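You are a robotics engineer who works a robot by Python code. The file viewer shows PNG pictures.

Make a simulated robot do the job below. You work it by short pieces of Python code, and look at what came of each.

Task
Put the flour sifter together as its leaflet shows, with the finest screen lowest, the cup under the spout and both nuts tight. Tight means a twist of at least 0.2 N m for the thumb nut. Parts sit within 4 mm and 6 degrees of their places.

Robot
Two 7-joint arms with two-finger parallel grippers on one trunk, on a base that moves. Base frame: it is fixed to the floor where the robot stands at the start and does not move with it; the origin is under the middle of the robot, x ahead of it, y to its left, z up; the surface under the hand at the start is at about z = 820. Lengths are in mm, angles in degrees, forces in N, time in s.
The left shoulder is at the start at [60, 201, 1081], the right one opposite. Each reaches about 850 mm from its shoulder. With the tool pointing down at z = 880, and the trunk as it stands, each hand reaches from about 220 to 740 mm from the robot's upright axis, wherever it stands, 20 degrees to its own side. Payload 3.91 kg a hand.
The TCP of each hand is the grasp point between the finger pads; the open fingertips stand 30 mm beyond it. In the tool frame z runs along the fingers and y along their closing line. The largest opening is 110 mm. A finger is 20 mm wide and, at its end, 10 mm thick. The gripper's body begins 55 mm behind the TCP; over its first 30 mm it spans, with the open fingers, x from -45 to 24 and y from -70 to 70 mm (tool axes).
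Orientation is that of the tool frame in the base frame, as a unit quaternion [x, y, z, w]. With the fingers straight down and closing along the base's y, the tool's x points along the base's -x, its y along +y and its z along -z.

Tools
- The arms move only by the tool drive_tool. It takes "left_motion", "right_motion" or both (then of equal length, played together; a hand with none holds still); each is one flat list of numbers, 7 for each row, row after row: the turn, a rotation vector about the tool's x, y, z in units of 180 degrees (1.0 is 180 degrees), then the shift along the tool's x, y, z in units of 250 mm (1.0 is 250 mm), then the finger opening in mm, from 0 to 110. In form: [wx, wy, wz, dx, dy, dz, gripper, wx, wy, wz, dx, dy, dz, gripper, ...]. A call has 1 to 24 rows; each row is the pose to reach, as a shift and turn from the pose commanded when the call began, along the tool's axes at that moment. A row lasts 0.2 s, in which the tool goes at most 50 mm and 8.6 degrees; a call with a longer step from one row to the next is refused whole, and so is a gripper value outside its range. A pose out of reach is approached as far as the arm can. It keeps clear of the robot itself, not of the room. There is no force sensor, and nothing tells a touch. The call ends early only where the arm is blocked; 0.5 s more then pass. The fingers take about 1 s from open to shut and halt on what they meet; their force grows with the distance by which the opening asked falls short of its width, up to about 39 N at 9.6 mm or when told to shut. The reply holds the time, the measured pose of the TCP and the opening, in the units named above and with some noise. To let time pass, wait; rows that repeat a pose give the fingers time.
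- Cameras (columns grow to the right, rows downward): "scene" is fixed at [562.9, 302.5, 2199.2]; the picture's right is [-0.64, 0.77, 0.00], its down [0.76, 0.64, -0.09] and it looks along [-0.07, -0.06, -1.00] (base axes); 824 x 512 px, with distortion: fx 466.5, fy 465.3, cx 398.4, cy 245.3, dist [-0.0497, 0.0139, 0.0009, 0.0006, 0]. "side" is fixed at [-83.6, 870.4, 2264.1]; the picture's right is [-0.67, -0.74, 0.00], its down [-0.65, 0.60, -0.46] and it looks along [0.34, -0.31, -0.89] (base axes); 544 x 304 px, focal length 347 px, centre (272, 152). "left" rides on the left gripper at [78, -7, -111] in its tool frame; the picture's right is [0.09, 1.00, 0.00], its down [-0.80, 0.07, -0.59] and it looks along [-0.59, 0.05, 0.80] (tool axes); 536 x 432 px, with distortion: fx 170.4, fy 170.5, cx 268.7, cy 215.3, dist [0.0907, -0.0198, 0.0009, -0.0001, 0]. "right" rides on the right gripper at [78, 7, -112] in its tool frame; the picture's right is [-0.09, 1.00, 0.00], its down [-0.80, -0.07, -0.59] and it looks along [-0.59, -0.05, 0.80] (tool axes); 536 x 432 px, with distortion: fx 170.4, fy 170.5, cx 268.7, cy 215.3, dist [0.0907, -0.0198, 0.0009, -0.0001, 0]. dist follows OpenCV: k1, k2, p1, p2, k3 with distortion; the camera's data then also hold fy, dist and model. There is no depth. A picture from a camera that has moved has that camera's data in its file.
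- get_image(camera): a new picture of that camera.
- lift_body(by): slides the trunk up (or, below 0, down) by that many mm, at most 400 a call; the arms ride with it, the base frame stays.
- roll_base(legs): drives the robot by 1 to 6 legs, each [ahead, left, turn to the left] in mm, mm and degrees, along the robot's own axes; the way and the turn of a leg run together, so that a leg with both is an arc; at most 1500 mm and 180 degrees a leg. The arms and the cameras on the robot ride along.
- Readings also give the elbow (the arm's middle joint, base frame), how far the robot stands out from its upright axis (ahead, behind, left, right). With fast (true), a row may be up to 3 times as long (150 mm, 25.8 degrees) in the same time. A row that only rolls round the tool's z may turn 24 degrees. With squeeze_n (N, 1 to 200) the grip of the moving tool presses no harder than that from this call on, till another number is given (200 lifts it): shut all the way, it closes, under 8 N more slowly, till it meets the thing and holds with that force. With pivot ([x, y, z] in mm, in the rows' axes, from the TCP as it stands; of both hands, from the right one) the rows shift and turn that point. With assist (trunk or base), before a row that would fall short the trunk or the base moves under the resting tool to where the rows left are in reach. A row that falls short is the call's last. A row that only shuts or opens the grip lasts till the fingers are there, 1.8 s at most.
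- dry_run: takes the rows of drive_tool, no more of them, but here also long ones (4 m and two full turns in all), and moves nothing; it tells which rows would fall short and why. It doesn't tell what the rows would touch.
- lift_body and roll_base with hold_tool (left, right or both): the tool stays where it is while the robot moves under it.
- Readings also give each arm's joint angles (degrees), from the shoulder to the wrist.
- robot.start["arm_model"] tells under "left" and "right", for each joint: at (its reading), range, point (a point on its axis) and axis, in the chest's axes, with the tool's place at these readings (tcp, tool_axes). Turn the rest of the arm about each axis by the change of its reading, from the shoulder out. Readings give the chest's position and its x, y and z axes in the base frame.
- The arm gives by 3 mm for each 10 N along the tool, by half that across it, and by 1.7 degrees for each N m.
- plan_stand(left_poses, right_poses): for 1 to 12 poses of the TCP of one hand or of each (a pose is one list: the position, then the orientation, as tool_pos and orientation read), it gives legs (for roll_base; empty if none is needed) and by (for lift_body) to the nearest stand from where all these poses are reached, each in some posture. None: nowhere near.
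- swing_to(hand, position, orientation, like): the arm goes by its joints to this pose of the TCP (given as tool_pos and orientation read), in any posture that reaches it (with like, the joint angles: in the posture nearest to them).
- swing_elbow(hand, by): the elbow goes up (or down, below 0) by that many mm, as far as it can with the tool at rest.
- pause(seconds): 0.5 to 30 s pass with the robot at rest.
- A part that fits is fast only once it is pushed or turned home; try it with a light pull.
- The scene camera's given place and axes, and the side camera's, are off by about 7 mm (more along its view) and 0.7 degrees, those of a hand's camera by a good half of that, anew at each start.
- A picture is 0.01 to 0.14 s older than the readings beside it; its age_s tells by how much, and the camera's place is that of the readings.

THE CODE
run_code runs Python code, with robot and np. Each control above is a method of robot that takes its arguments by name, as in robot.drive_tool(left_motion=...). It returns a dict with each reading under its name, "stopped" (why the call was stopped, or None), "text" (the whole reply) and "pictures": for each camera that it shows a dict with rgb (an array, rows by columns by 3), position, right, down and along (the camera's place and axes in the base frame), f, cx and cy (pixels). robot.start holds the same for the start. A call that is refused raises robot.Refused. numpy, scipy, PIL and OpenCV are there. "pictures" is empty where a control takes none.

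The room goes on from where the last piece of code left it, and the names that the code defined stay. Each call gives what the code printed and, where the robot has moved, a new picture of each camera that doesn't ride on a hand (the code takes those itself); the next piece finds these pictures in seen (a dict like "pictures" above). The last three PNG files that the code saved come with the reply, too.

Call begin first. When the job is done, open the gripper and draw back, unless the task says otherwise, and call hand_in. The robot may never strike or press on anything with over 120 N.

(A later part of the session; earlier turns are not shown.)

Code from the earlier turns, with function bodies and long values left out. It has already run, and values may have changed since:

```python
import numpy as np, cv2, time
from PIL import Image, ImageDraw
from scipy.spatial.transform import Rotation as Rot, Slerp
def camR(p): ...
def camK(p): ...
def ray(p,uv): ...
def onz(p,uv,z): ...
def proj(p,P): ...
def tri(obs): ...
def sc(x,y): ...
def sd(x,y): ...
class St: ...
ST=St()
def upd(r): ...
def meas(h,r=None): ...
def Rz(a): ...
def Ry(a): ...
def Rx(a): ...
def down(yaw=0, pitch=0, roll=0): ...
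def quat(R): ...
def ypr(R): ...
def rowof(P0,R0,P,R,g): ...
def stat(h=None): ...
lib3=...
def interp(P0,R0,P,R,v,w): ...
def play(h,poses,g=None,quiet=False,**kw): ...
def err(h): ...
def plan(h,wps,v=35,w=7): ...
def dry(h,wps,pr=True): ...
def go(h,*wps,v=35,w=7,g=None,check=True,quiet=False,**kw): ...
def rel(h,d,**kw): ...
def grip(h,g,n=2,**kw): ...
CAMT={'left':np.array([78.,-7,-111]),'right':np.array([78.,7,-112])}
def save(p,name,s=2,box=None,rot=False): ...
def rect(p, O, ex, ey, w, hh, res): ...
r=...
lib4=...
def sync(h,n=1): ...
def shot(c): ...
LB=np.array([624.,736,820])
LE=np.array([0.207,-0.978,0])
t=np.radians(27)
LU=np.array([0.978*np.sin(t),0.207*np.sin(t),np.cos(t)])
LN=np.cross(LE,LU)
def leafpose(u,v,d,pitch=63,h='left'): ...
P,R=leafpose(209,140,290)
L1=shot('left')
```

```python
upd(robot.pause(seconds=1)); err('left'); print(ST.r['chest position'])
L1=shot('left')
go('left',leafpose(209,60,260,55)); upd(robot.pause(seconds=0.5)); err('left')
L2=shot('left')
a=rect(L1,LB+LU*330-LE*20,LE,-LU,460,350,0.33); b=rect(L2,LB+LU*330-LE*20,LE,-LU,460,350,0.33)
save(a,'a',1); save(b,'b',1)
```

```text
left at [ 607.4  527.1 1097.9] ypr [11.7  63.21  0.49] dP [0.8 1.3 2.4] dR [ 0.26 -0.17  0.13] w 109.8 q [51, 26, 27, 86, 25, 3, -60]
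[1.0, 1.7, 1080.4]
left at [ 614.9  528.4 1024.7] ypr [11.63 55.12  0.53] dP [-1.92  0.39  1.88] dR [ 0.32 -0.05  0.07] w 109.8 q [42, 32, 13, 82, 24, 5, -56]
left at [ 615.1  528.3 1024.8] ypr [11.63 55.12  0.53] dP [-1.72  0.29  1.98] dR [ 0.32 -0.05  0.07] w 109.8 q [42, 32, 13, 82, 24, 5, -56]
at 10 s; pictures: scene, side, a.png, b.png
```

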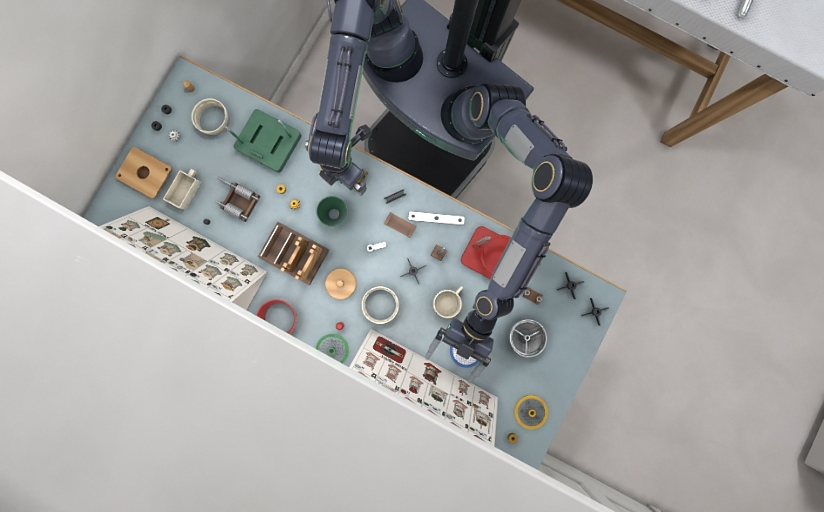

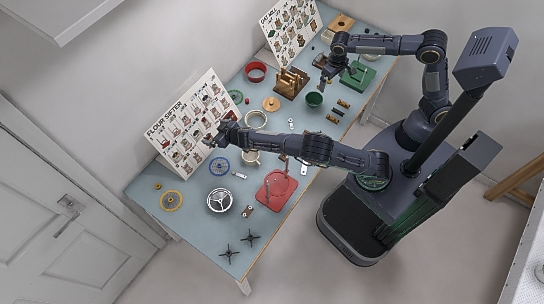

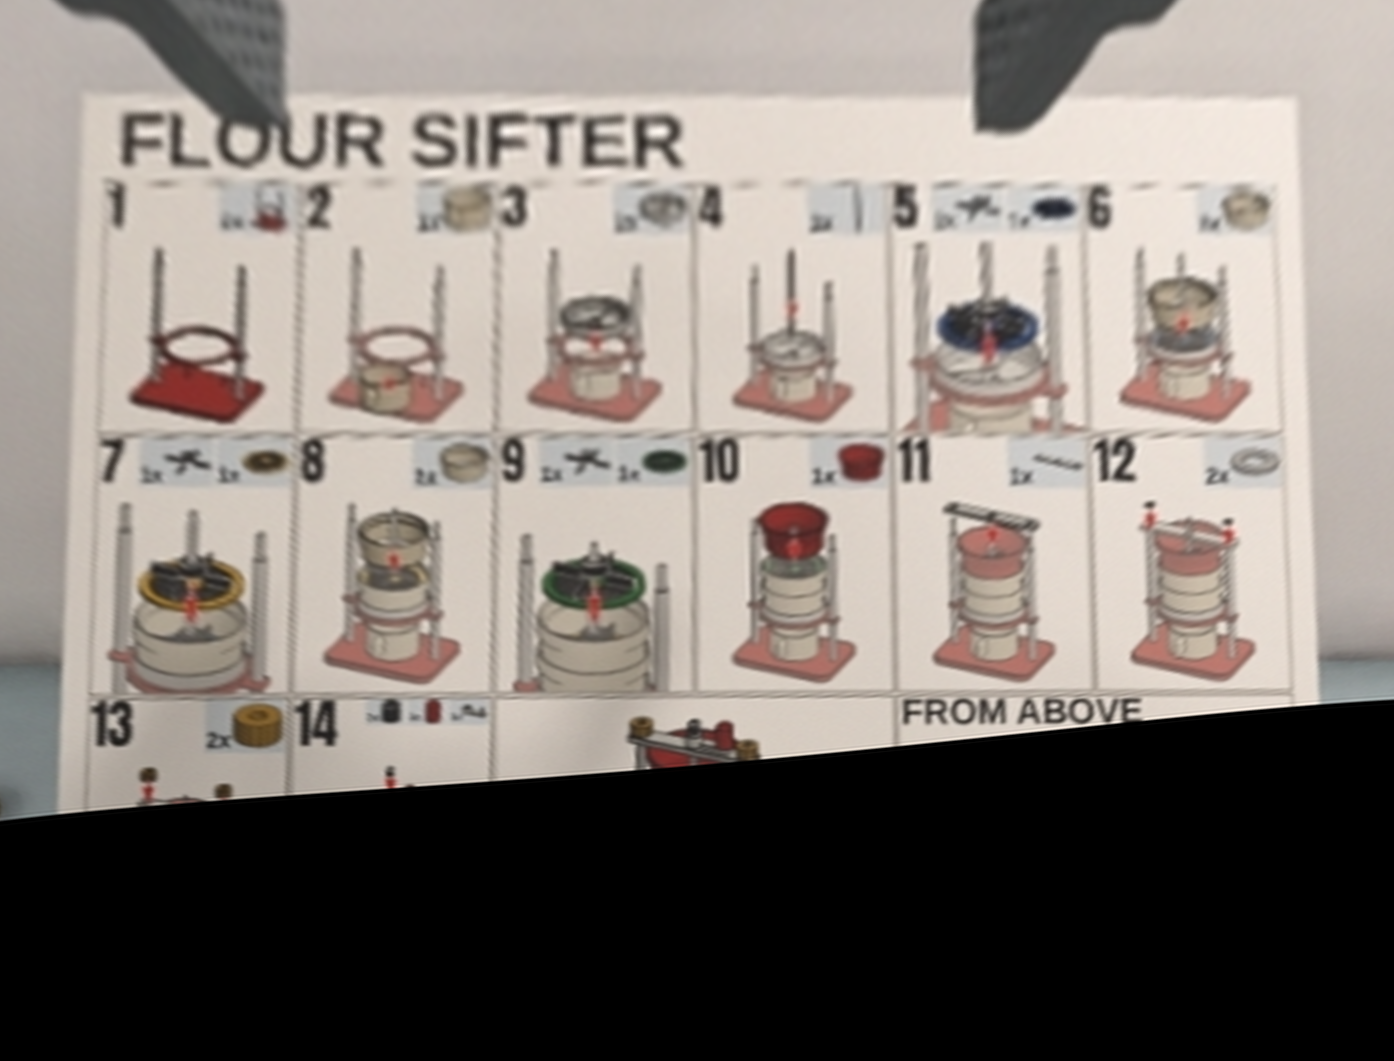

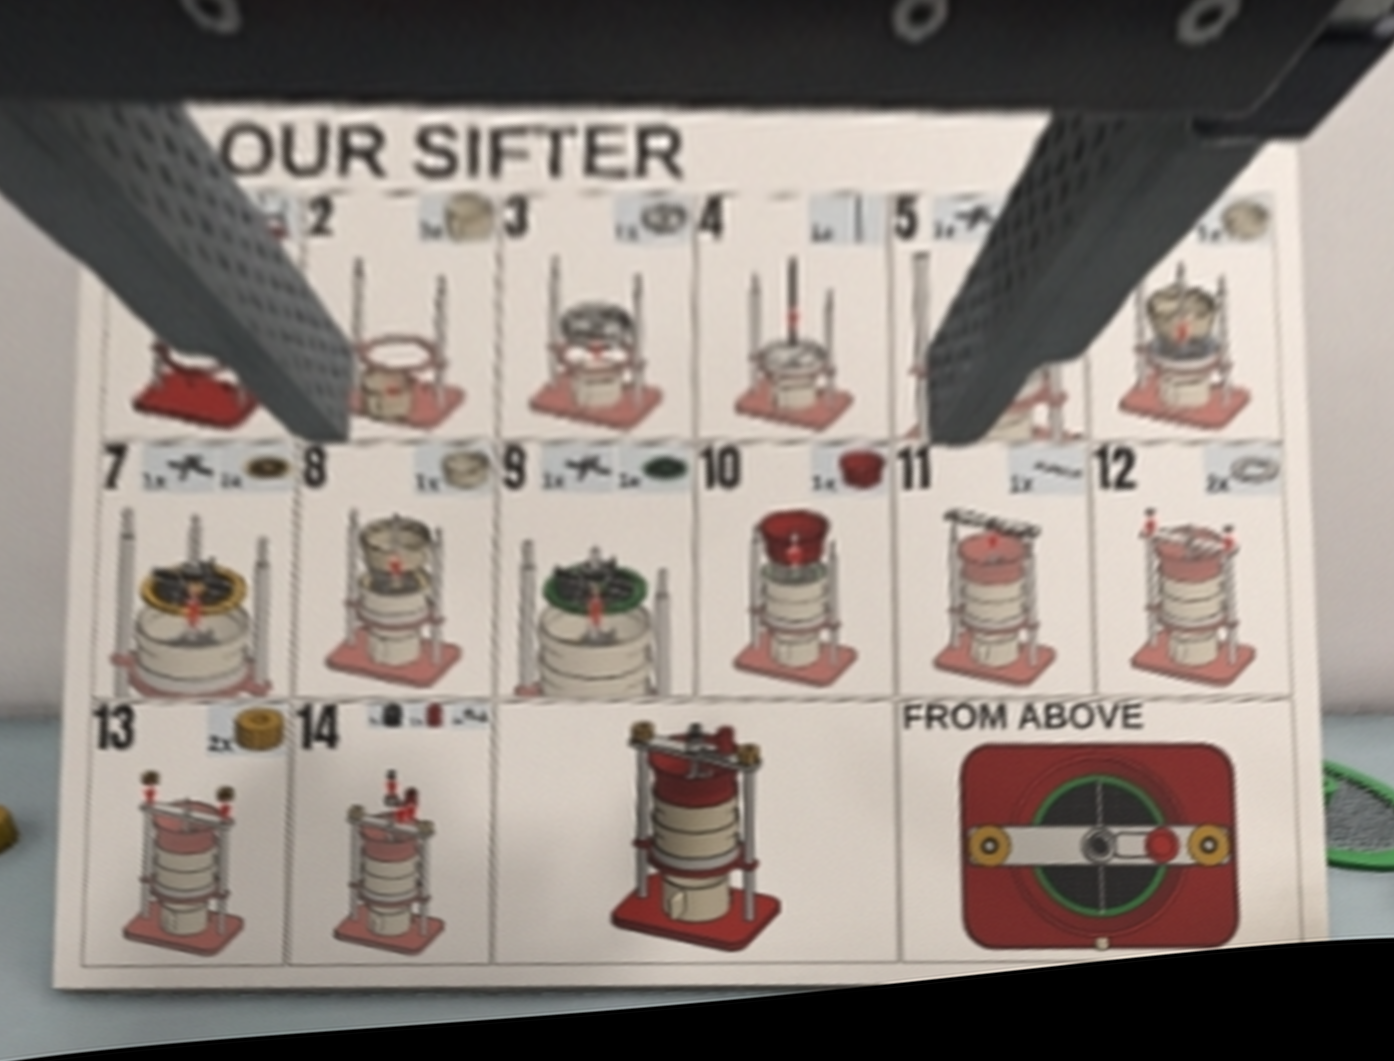

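```python
O=LB+LU*330-LE*20
def lp(p,x,y): return proj(p,O+x*0.33*LE-y*0.33*LU)
prs=[((299,432),(301,441)),((497,432),(499,441)),((893,432),(893,441)),((293,693),(294,699)),((494,693),(495,699)),((697,692),(698,697)),((896,692),(897,697)),((1095,692),(1095,697)),((1292,692),(1292,696)),((431,116),(432,126)),((1282,433),(1281,442))]
X=[]
for a,b in prs:
    x,e=tri([(L1,lp(L1,*a)),(L2,lp(L2,*b))]); X.append(x); print(x,(x-LB)@LN,e)
```

```text
[737.02 686.87 981.94] -15.955860835137399 [array([ 0., -0.]), array([-0.,  0.])]
[751.5  619.31 981.9 ] -16.133783355765928 [array([-0.1,  0. ]), array([0.1, 0. ])]
[779.67 484.3  981.99] -15.73865395587048 [array([-0.2, -0. ]), array([0.2, 0. ])]
[693.64 678.25 903.02] -12.36616624687417 [array([ 0.1, -0. ]), array([-0.1,  0. ])]
[708.45 610.68 902.72] -12.950083953431317 [array([-0.,  0.]), array([ 0., -0.])]
[721.2 541.7 904.4] -10.5713657819805 [array([-0.2, -0. ]), array([0.1, 0. ])]
[734.59 475.04 904.81] -9.763456036619637 [array([-0.3, -0.1]), array([0.3, 0.1])]
[748.37 408.78 904.96] -9.478605259410966 [array([-0.3, -0.2]), array([0.3, 0.1])]
[759.89 344.34 906.38] -6.986541139443021 [array([-0.3, -0.2]), array([0.3, 0.1])]
[ 793.9   651.52 1079.98] -14.522130329927013 [array([0., 0.]), array([-0., -0.])]
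[806.76 352.02 981.83] -15.010073281937613 [array([-0.4, -0.1]), array([0.4, 0.1])]
at 10 s; pictures: none, as the robot has not moved
```

```python
X=np.array(X); c=X.mean(0); u_,s_,vt=np.linalg.svd(X-c); n=vt[2]*np.sign(vt[2]@LN); print(n)
e2=LE-n*(LE@n); e2/=np.linalg.norm(e2); u2=np.cross(n,e2); B2=LB-n*((LB-c)@n)
def leafshot(u,v,d,pitch,name,w=170,hh=110,res=0.125,dv=85):
    go('left',leafpose(u,v,d,pitch)); upd(robot.pause(seconds=0.5))
    ps=[shot('left') for i in range(3)]
    p=ps[0]; p['rgb']=np.mean([q['rgb'] for q in ps],0).astype(np.uint8)
    save(rect(p,B2+e2*(u-w/2)+u2*(v+dv),e2,-u2,w,hh,res),name,1); return p
LS={}
LS[31]=leafshot(90,35,180,52,'a')
LS[32]=leafshot(215,35,180,52,'b')
LS[33]=leafshot(340,35,180,52,'c')
```

```text
[-0.86 -0.17  0.48]
left at [650.1 656.3 958.9] ypr [11.67 52.11  0.17] dP [-0.4  -0.5   3.77] dR [ 0.13 -0.09 -0.2 ] w 109.8 q [46, 54, 10, 45, 20, 26, -56]
left at [675.4 535.2 956.9] ypr [11.78 52.27  0.23] dP [-0.98  0.65  1.77] dR [ 0.19 -0.23 -0.04] w 109.8 q [34, 47, 5, 66, 20, 8, -49]
left at [701.5 411.8 959.5] ypr [11.78 52.27  0.23] dP [-0.75 -0.5   4.37] dR [ 0.19 -0.23 -0.04] w 109.8 q [12, 47, -11, 76, 24, -1, -37]
at 15 s; pictures: scene, side, a.png, b.png, c.png
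```

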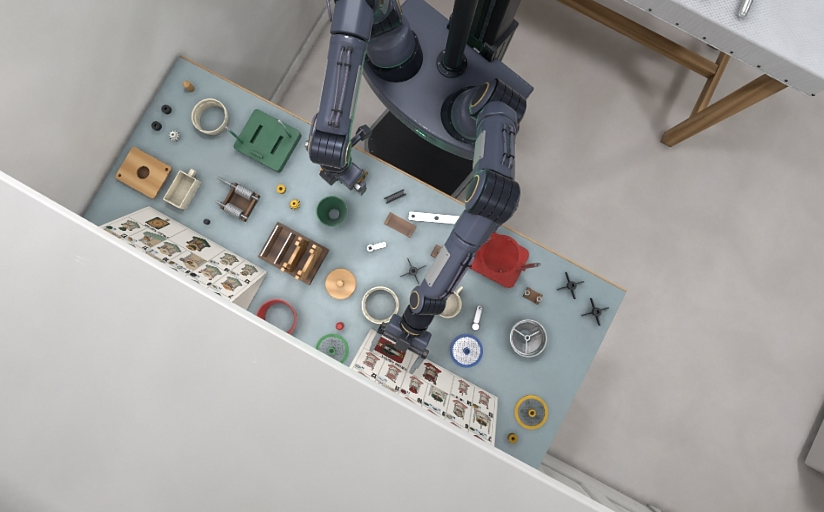

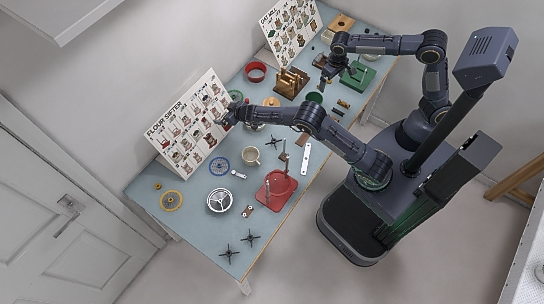

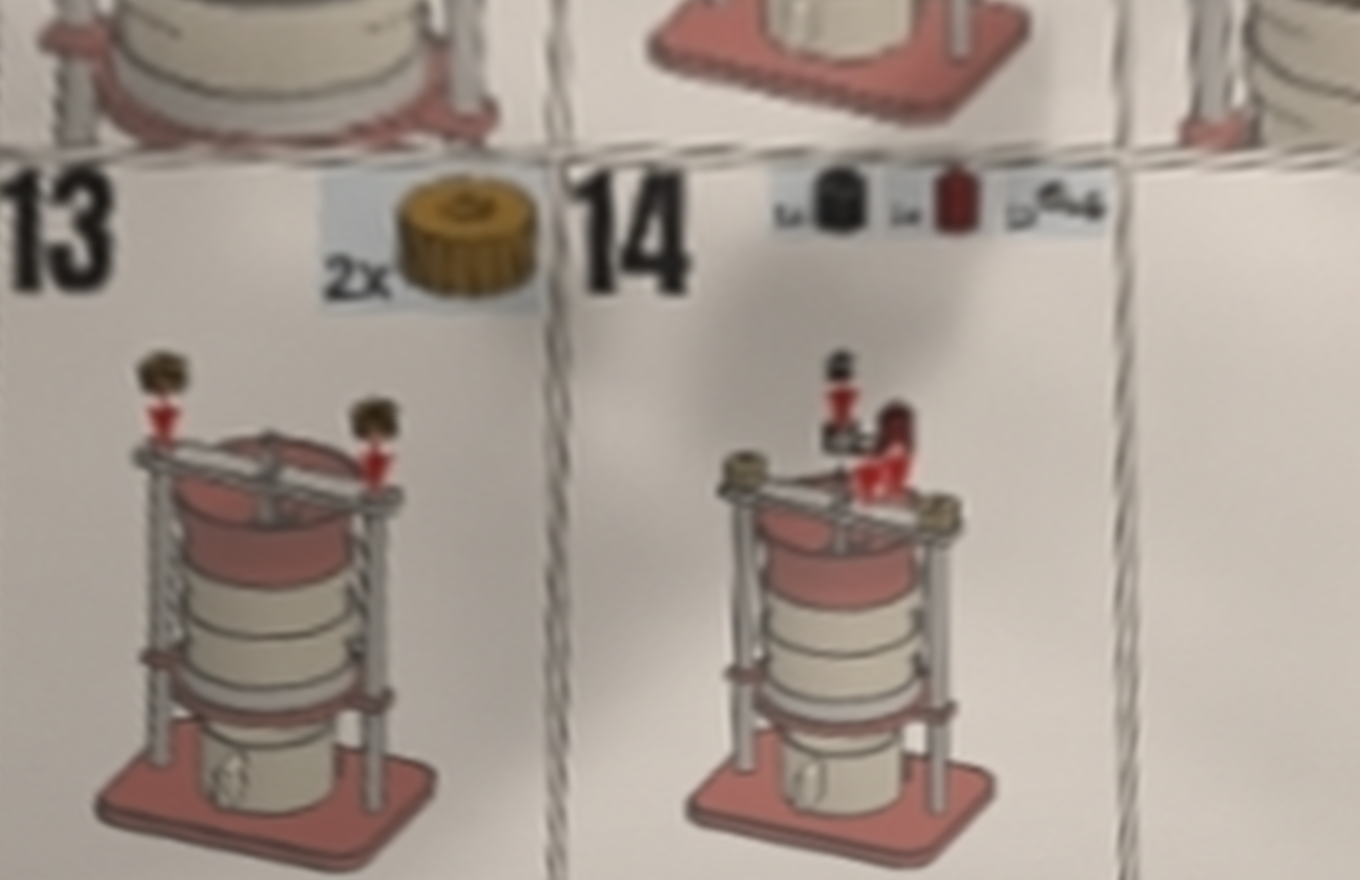

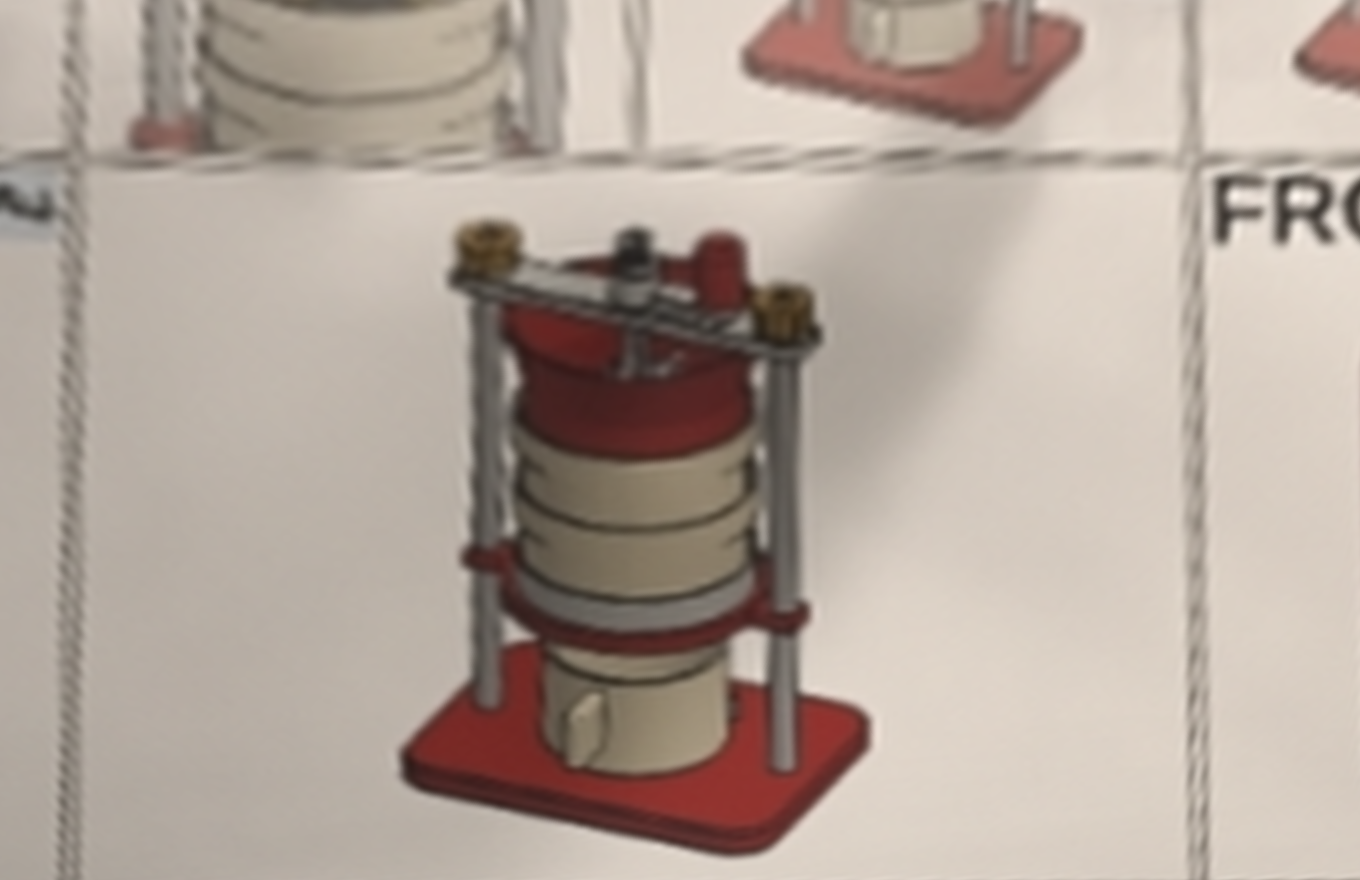

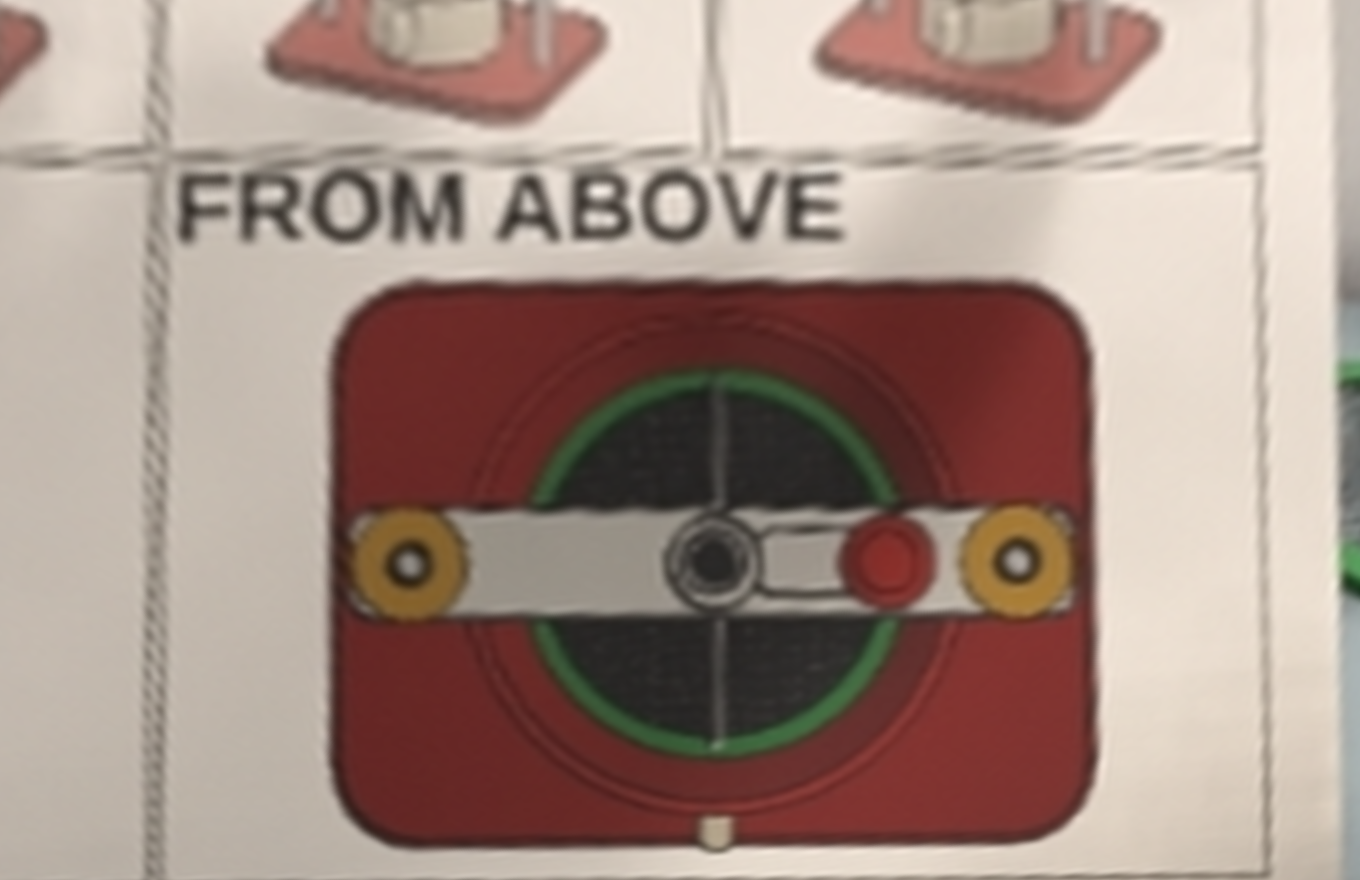

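```python
LS[23]=leafshot(340,125,160,63,'c',dv=75)
LS[22]=leafshot(210,125,160,63,'b',dv=75)
LS[21]=leafshot(75,125,160,63,'a',dv=75)
```

```text
left at [ 740.6  419.9 1026.1] ypr [11.58 63.05  0.44] dP [ 0.24 -0.46  2.98] dR [ 0.2  -0.01 -0.03] w 109.8 q [15, 46, -4, 70, 21, -5, -38]
left at [ 713.4  547.9 1026.1] ypr [11.58 63.05  0.44] dP [-0.05  0.4   2.98] dR [ 0.2  -0.01 -0.03] w 109.8 q [38, 48, 17, 59, 10, 6, -45]
left at [ 684.7  677.7 1027.6] ypr [11.55 62.9   0.47] dP [-0.8  -1.83  4.48] dR [ 0.19  0.14 -0.03] w 109.8 q [48, 58, 23, 32, 12, 28, -56]
at 20 s; pictures: scene, side, c.png, b.png, a.png
```

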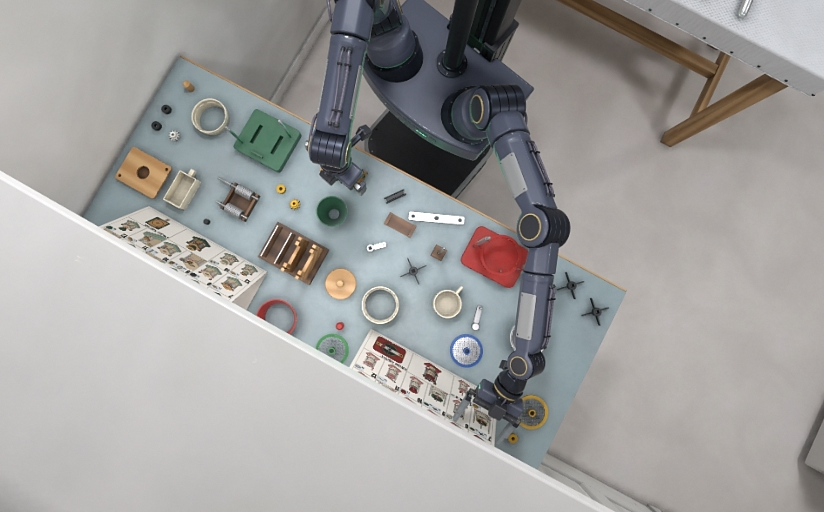

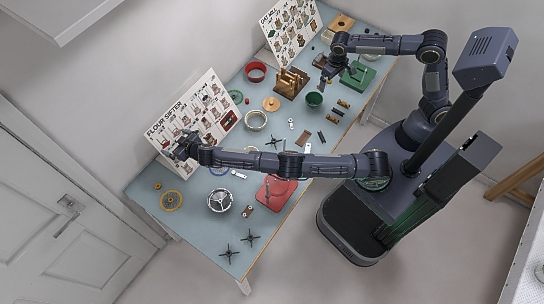

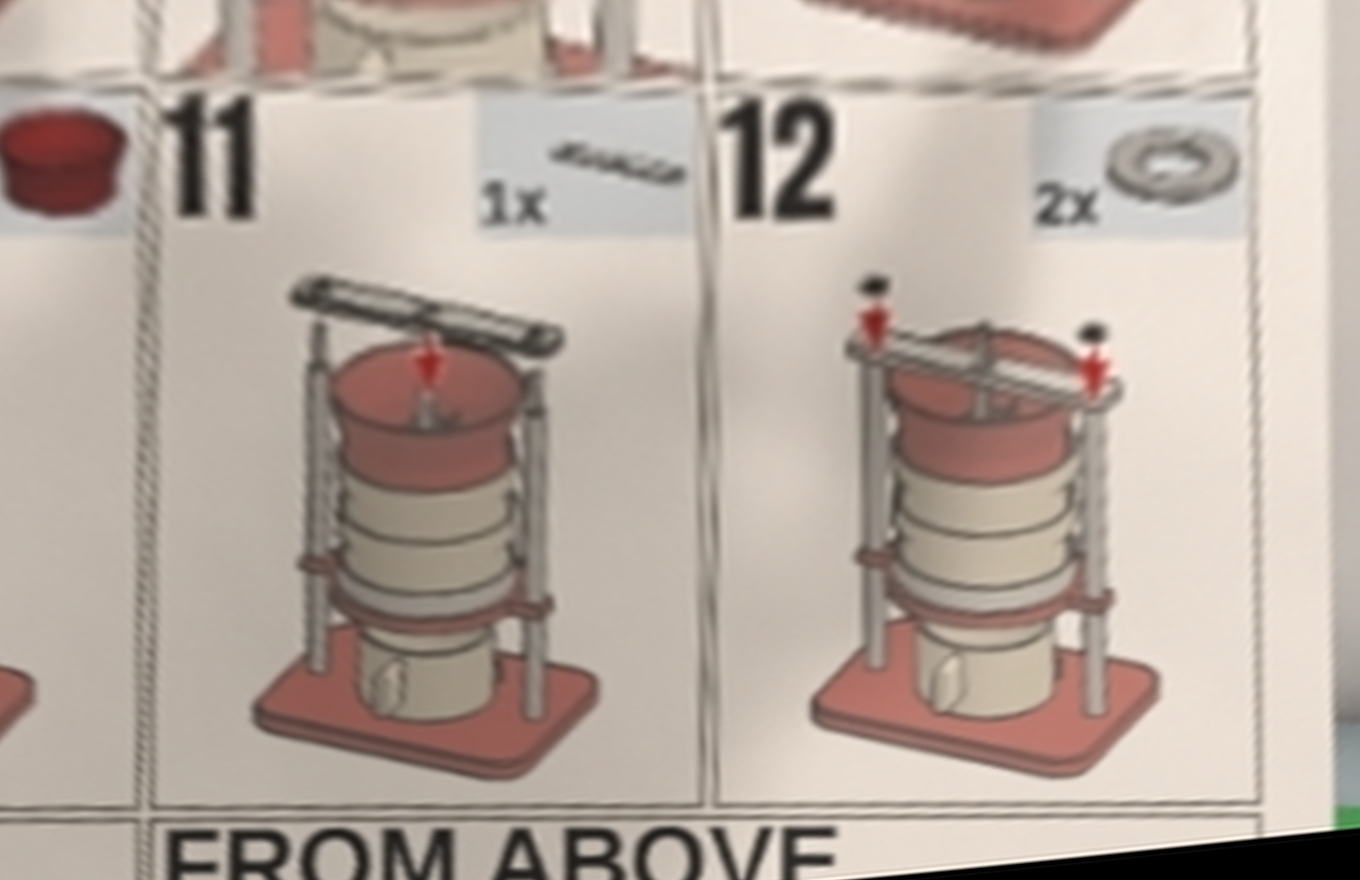

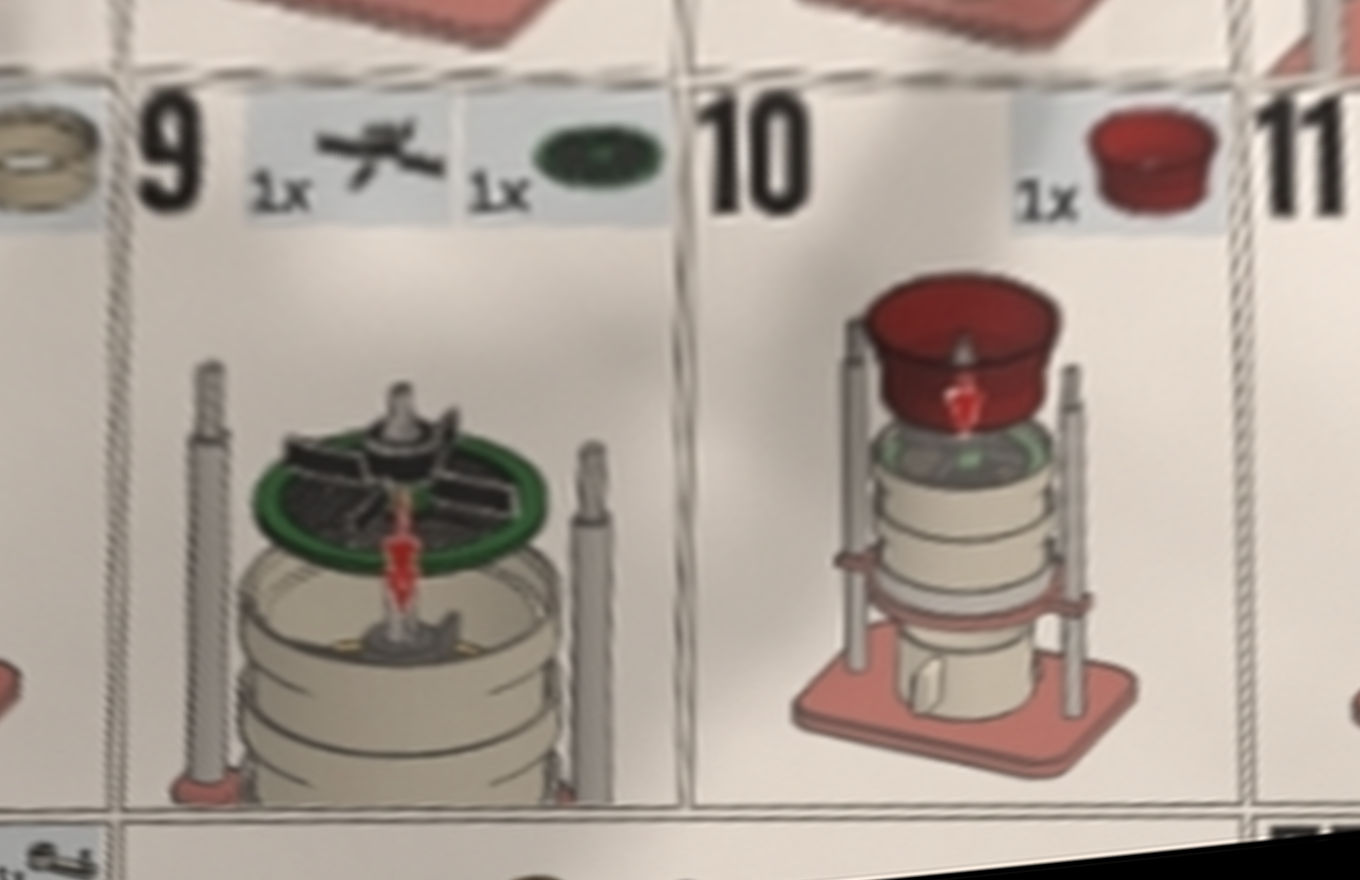

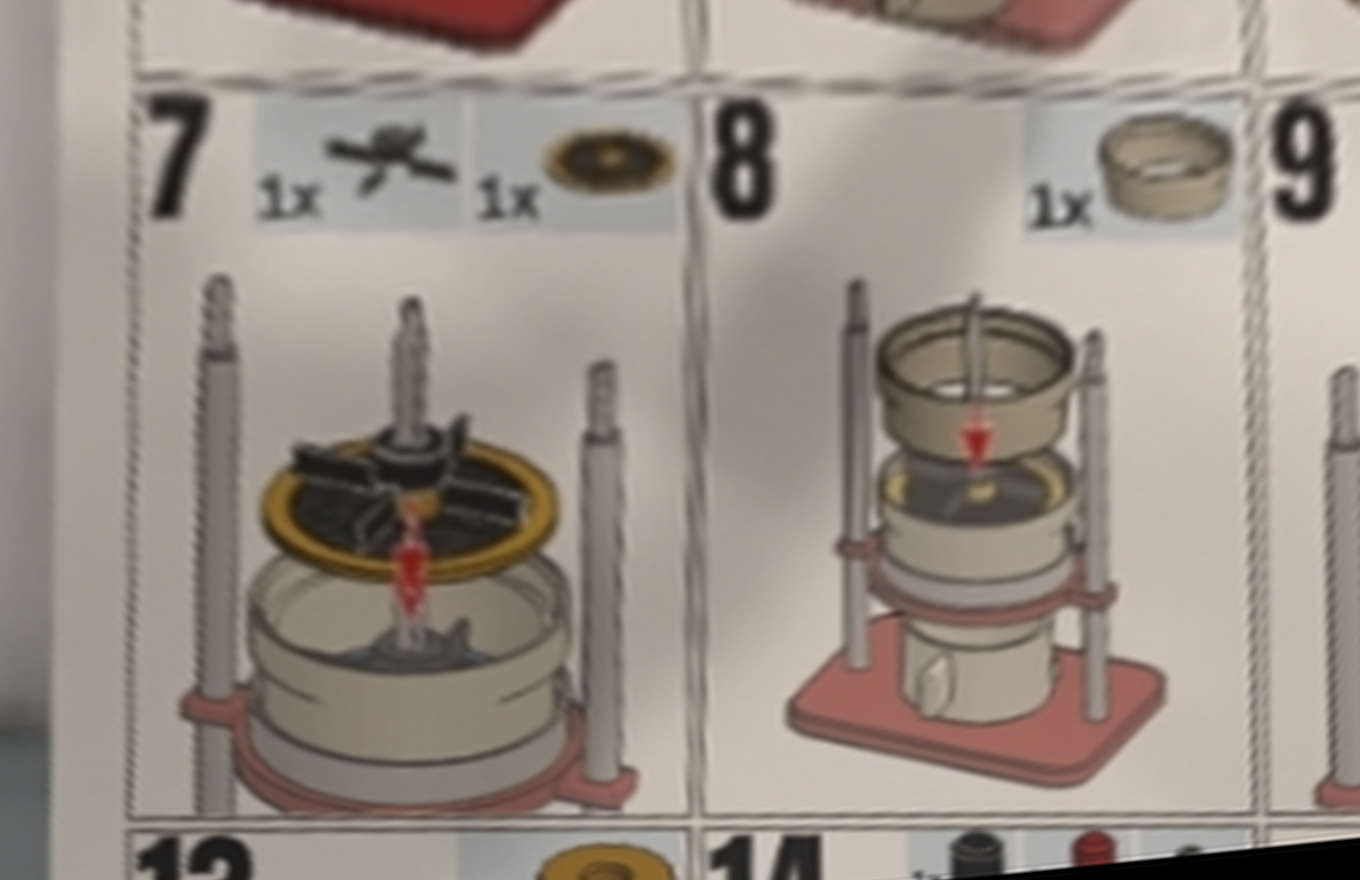

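```python
LS[11]=leafshot(75,210,160,63,'a',dv=75)
LS[12]=leafshot(210,210,160,63,'b',dv=75)
LS[13]=leafshot(340,210,160,63,'c',dv=75)
```

```text
DRY left hand would fall short: row 2 (row 2: joint 4 at its end (1 is at the shoulder); short by 33.0 mm and 0.0 degrees; no clear posture reaches the last pose from here; it does with the base 100.0 mm ahead and 0.0 to the left; with assist the robot looks for a place from which the rows are in reach)
Traceback (most recent call last):
  File "code11", line 2, in <module>
    LS[11]=leafshot(75,210,160,63,'a',dv=75)
           ~~~~~~~~^^^^^^^^^^^^^^^^^^^^^^^^^
  File "code9", line 5, in leafshot
    go('left',leafpose(u,v,d,pitch)); upd(robot.pause(seconds=0.5))
    ~~^^^^^^^^^^^^^^^^^^^^^^^^^^^^^^
RuntimeError: dry run failed
at 20 s; pictures: scene, side
```

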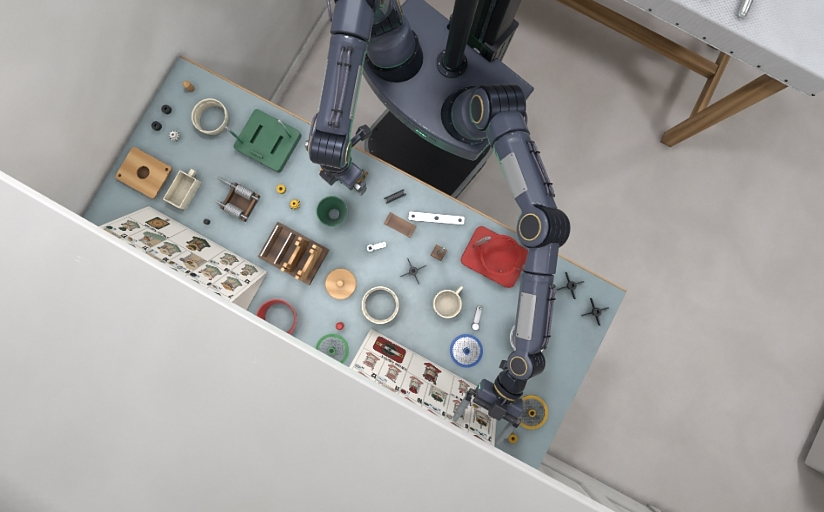

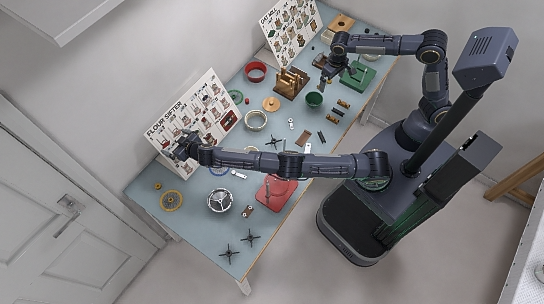

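```python
LS[11]=leafshot(110,200,160,72,'a',dv=85,w=220,res=0.16)
LS[12]=leafshot(210,205,160,70,'b',dv=80)
LS[13]=leafshot(340,205,160,68,'c',dv=80)
```

```text
left at [ 711.7  648.4 1091.4] ypr [11.25 71.95  0.91] dP [-0.41 -0.98  3.87] dR [0.27 0.11 0.12] w 109.8 q [47, 54, 29, 37, 14, 19, -59]
left at [ 739.   553.  1098.6] ypr [12.06 70.27  0.22] dP [0.91 0.29 5.89] dR [ 0.13 -0.24  0.27] w 109.8 q [36, 47, 18, 52, 14, 8, -48]
left at [ 767.9  427.5 1098.3] ypr [11.17 68.15  0.9 ] dP [-0.19  1.28  4.97] dR [ 0.36 -0.08  0.  ] w 109.8 q [10, 45, -9, 62, 20, 0, -34]
at 25 s; pictures: scene, side, a.png, b.png, c.png
```

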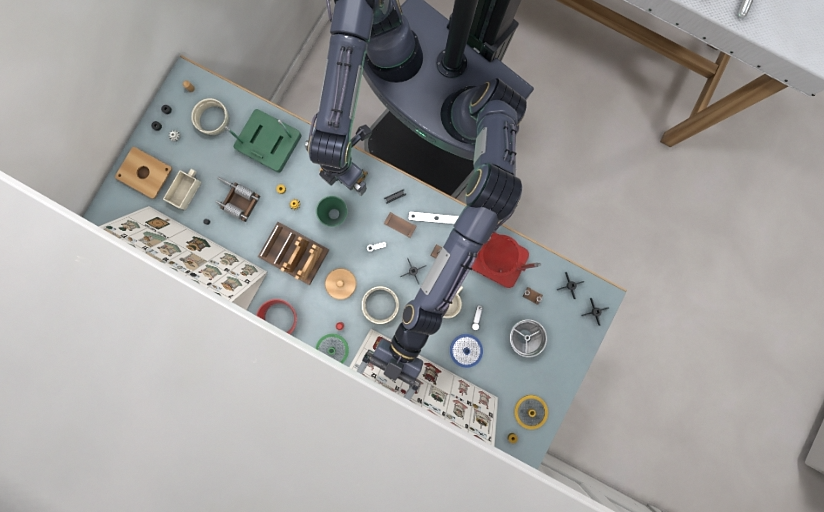

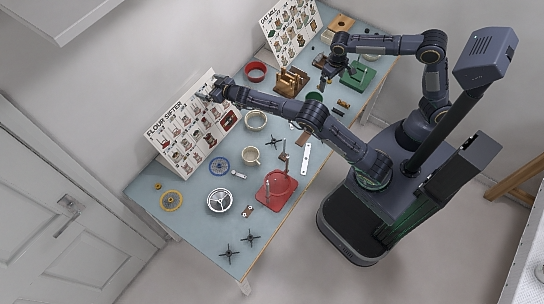

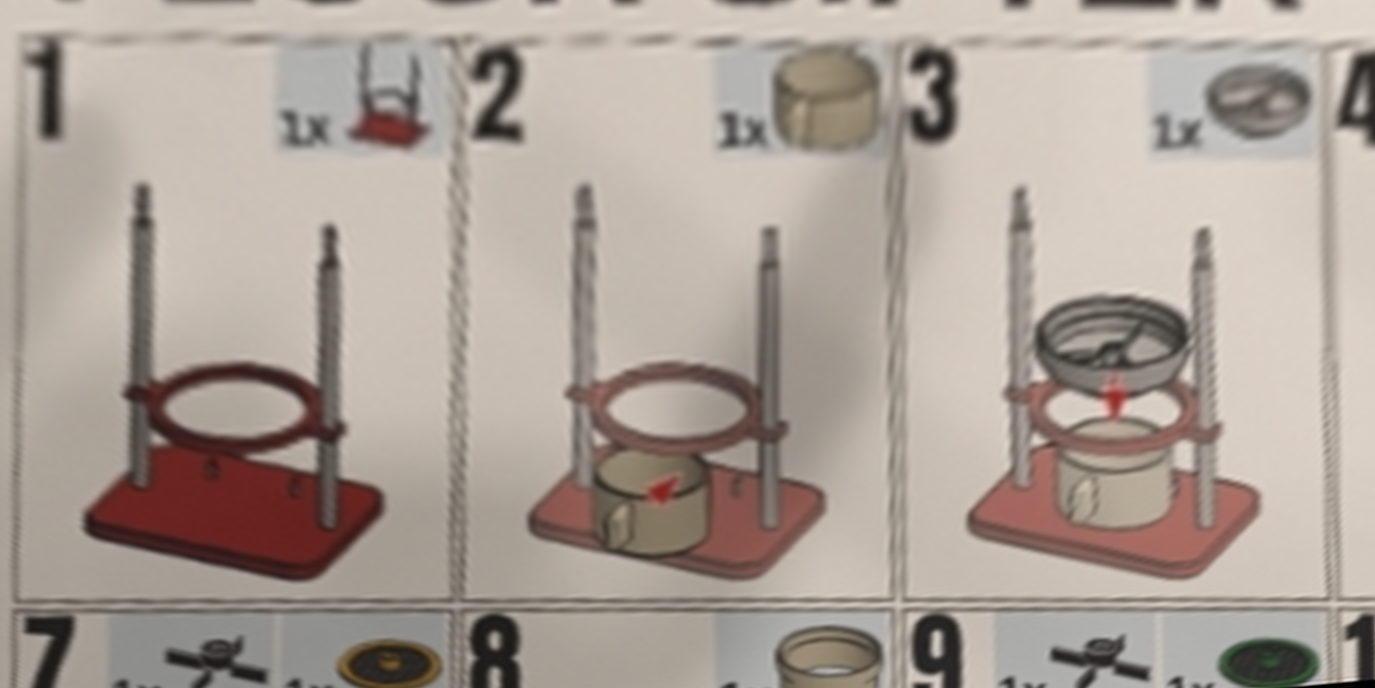

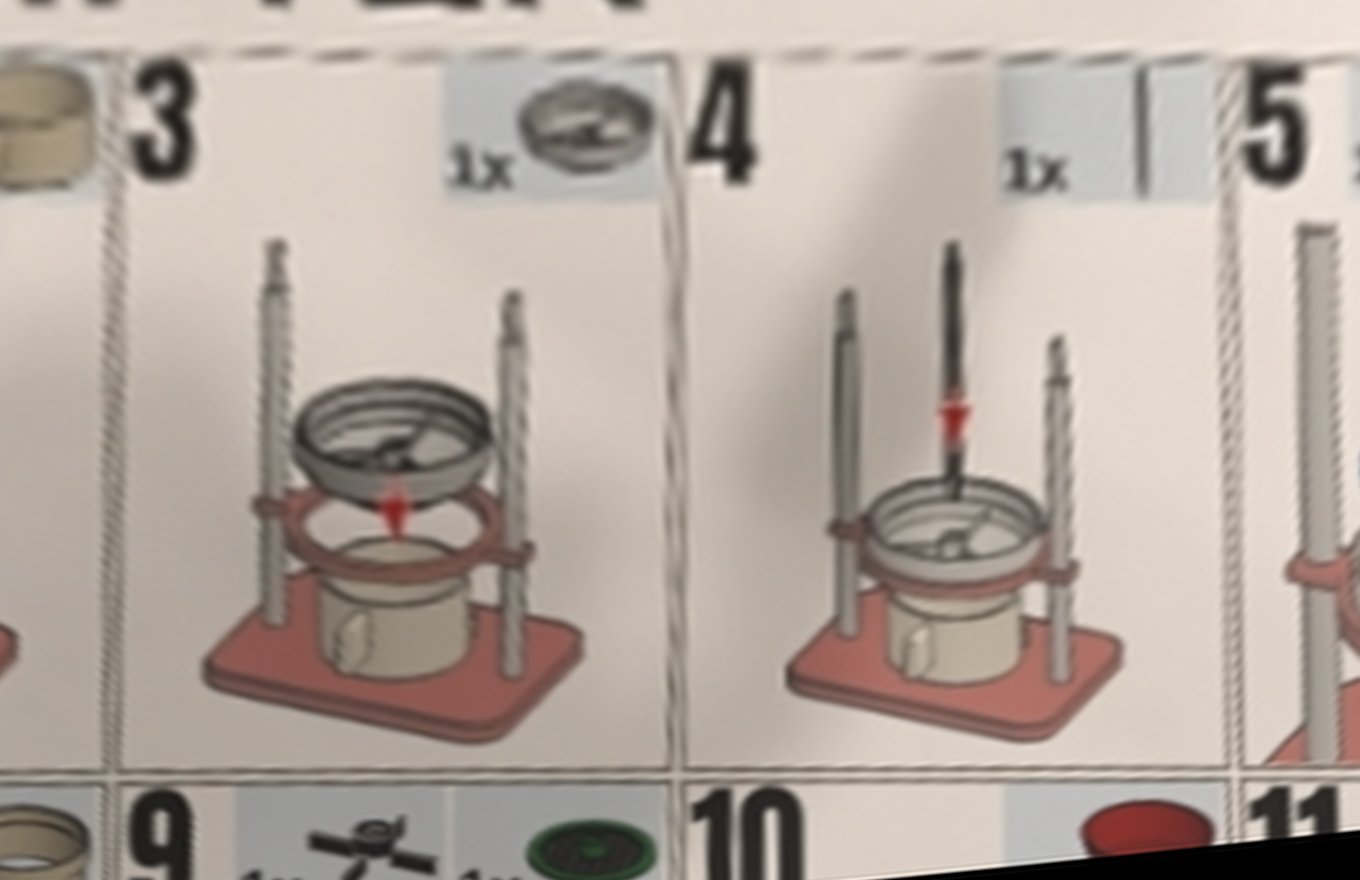

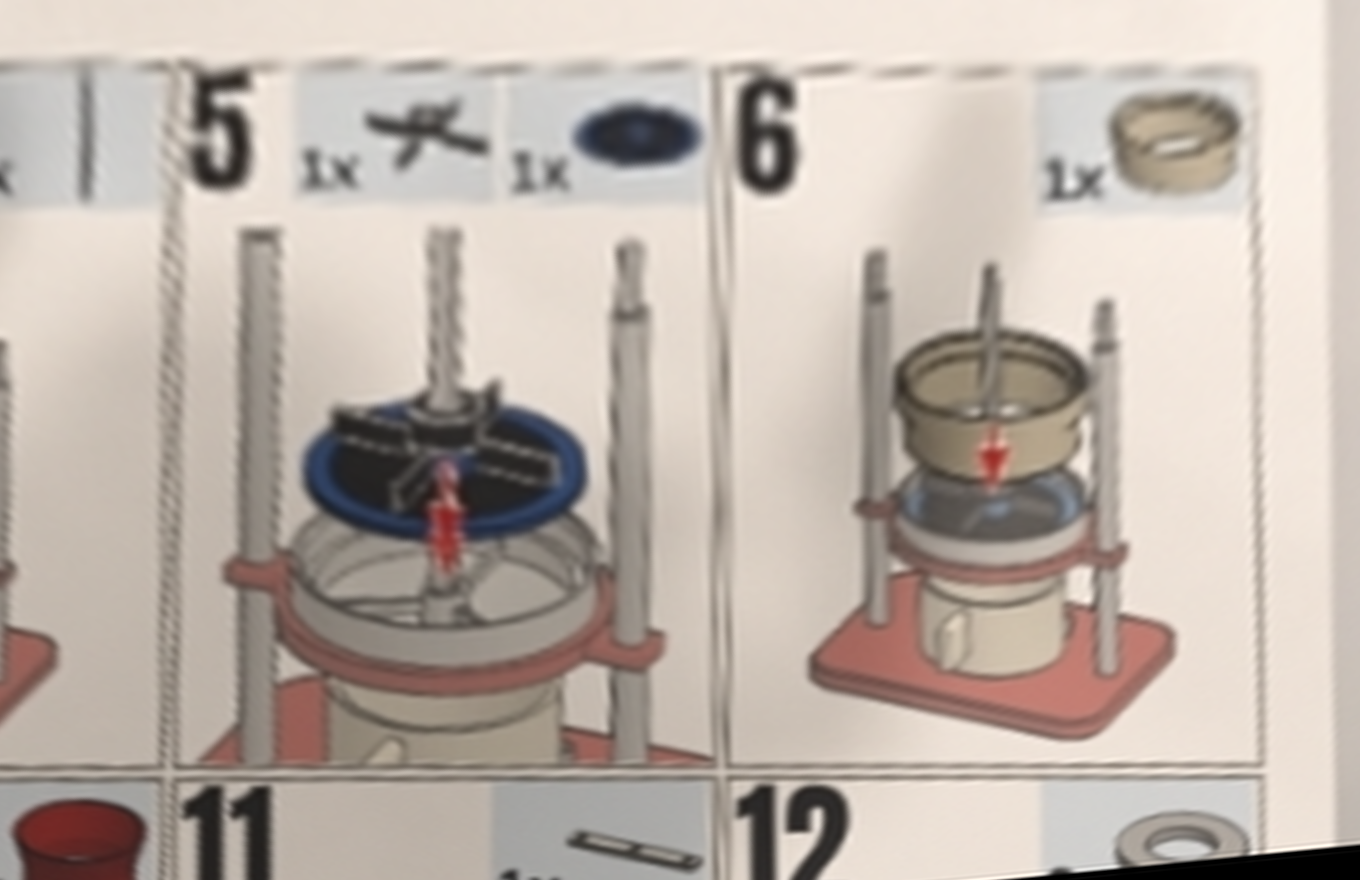

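```python
def ashot(c,n=2,wait=0.5):
    if wait: upd(robot.pause(seconds=wait))
    ps=[shot(c) for i in range(n)]
    p=ps[-1]; p['rgb']=np.round(np.mean([q['rgb'] for q in ps],0)).astype(np.uint8)
    for k in ('position','right','down','along'): p[k]=np.mean([q[k] for q in ps],0)
    return p
def leafpose2(u,v,d,pitch,yaw,roll,h='left'):
    R=down(12+yaw,pitch)@Rz(roll); C=LB+LE*u+LU*v-R[:,2]*d
    return (C-R@CAMT[h],R)
CAL=[L1,L2]+list(LS.values())
for a in [(300,190,220,60,0,0),(300,200,230,55,0,-45),(280,210,230,50,0,-90),(280,210,230,55,0,-30),(280,200,230,55,0,45),(260,210,230,50,0,90),(200,170,240,55,25,40),(200,150,240,45,35,0),(300,150,240,45,-20,0),(260,120,260,30,0,0)]:
    P,R=leafpose2(*a)
    tips=[P+R@np.array([0,s*65,30]) for s in(-1,1)]
    cl=min((t-LB)@LN for t in tips); W=P-205*R[:,2]
    print(a,'clear',round(cl),'tipz',round(min(t[2] for t in tips)),'wrist',W)
    if cl<25 or W[2]<1100: print('skip'); continue
    if not dry('left',[(P,R)]): continue
    go('left',(P,R),check=False); CAL.append(ashot('left'))
print(len(CAL))
```

```text
(300, 190, 220, 60, 0, 0) clear 75 tipz 1096 wrist [ 541.16  418.87 1213.84]
left at [ 713.6  457.5 1116. ] ypr [11.63 60.11  0.3 ] dP [-1.22  1.72  4.66] dR [ 0.17 -0.07 -0.11] w 109.8 q [9, 36, -16, 67, 19, 12, -32]
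(300, 200, 230, 55, 0, -45) clear 75 tipz 1053 wrist [ 530.97  470.99 1225.17]
left at [ 694.8  506.  1109.7] ypr [ 72.    35.62 -45.34] dP [-0.42  0.09  2.12] dR [ 0.2  -0.12 -0.2 ] w 109.8 q [8, 39, -28, 61, 38, 24, -1]
(280, 210, 230, 50, 0, -90) clear 74 tipz 1009 wrist [ 511.81  505.65 1210.01]
left at [ 665.   538.9 1081.5] ypr [102.27   0.17 -50.16] dP [-0.42  0.6   3.26] dR [ 0.2  -0.12  0.27] w 109.8 q [9, 40, -37, 62, 48, 31, 37]
(280, 210, 230, 55, 0, -30) clear 75 tipz 1084 wrist [ 542.16  478.43 1245.42]
left at [ 707.5  513.8 1131.7] ypr [ 57.42  45.38 -35.75] dP [1.08 0.46 3.87] dR [ 0.08 -0.23  0.08] w 109.8 q [10, 40, -27, 55, 31, 28, -9]
(280, 200, 230, 55, 0, 45) clear 73 tipz 1061 wrist [ 555.31  383.83 1233.27]
left at [ 718.4  417.8 1117.6] ypr [-48.5   35.29  45.49] dP [-1.17 -0.95  1.91] dR [ 0.19 -0.06 -0.22] w 109.8 q [2, 37, -20, 66, 3, 18, -57]
(260, 210, 230, 50, 0, 90) clear 70 tipz 1020 wrist [ 548.9   374.49 1220.74]
left at [ 700.6  408.  1090.8] ypr [-78.17  -0.22  49.98] dP [-1.91  0.86  1.83] dR [ 0.21  0.06 -0.17] w 109.8 q [5, 36, -13, 69, -12, 20, -90]
(200, 170, 240, 55, 25, 40) clear 53 tipz 1047 wrist [ 578.75  378.14 1215.68]
left at [ 713.6  479.4 1100.9] ypr [-18.43  39.19  42.39] dP [0.73 0.2  2.81] dR [-0.22 -0.26  0.11] w 109.8 q [-12, 51, -55, 60, 8, 21, -23]
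(200, 150, 240, 45, 35, 0) clear 38 tipz 1079 wrist [ 603.43  426.88 1244.98]
left at [ 701.4  532.4 1102.7] ypr [47.13 45.3   0.  ] dP [-0.89 -0.5   2.68] dR [ 0.22 -0.2   0.13] w 109.8 q [-4, 58, -67, 42, 24, 44, 17]
(300, 150, 240, 45, -20, 0) clear 47 tipz 1079 wrist [ 574.42  488.82 1244.98]
left at [ 718.4  468.4 1102. ] ypr [-8.49 45.03  0.42] dP [ 0.44 -0.25  1.98] dR [ 0.29 -0.07 -0.2 ] w 109.8 q [13, 47, -25, 41, 34, 51, -51]
(260, 120, 260, 30, 0, 0) clear 57 tipz 1069 wrist [ 622.59  477.09 1272.49]
left at [ 722.2  497.8 1098.4] ypr [11.34 30.74 -0.14] dP [-0.65 -0.6   3.44] dR [ 0.03 -0.75 -0.73] w 109.8 q [18, 64, -38, 3, 25, 76, -15]
21
at 49 s; pictures: scene, side
```

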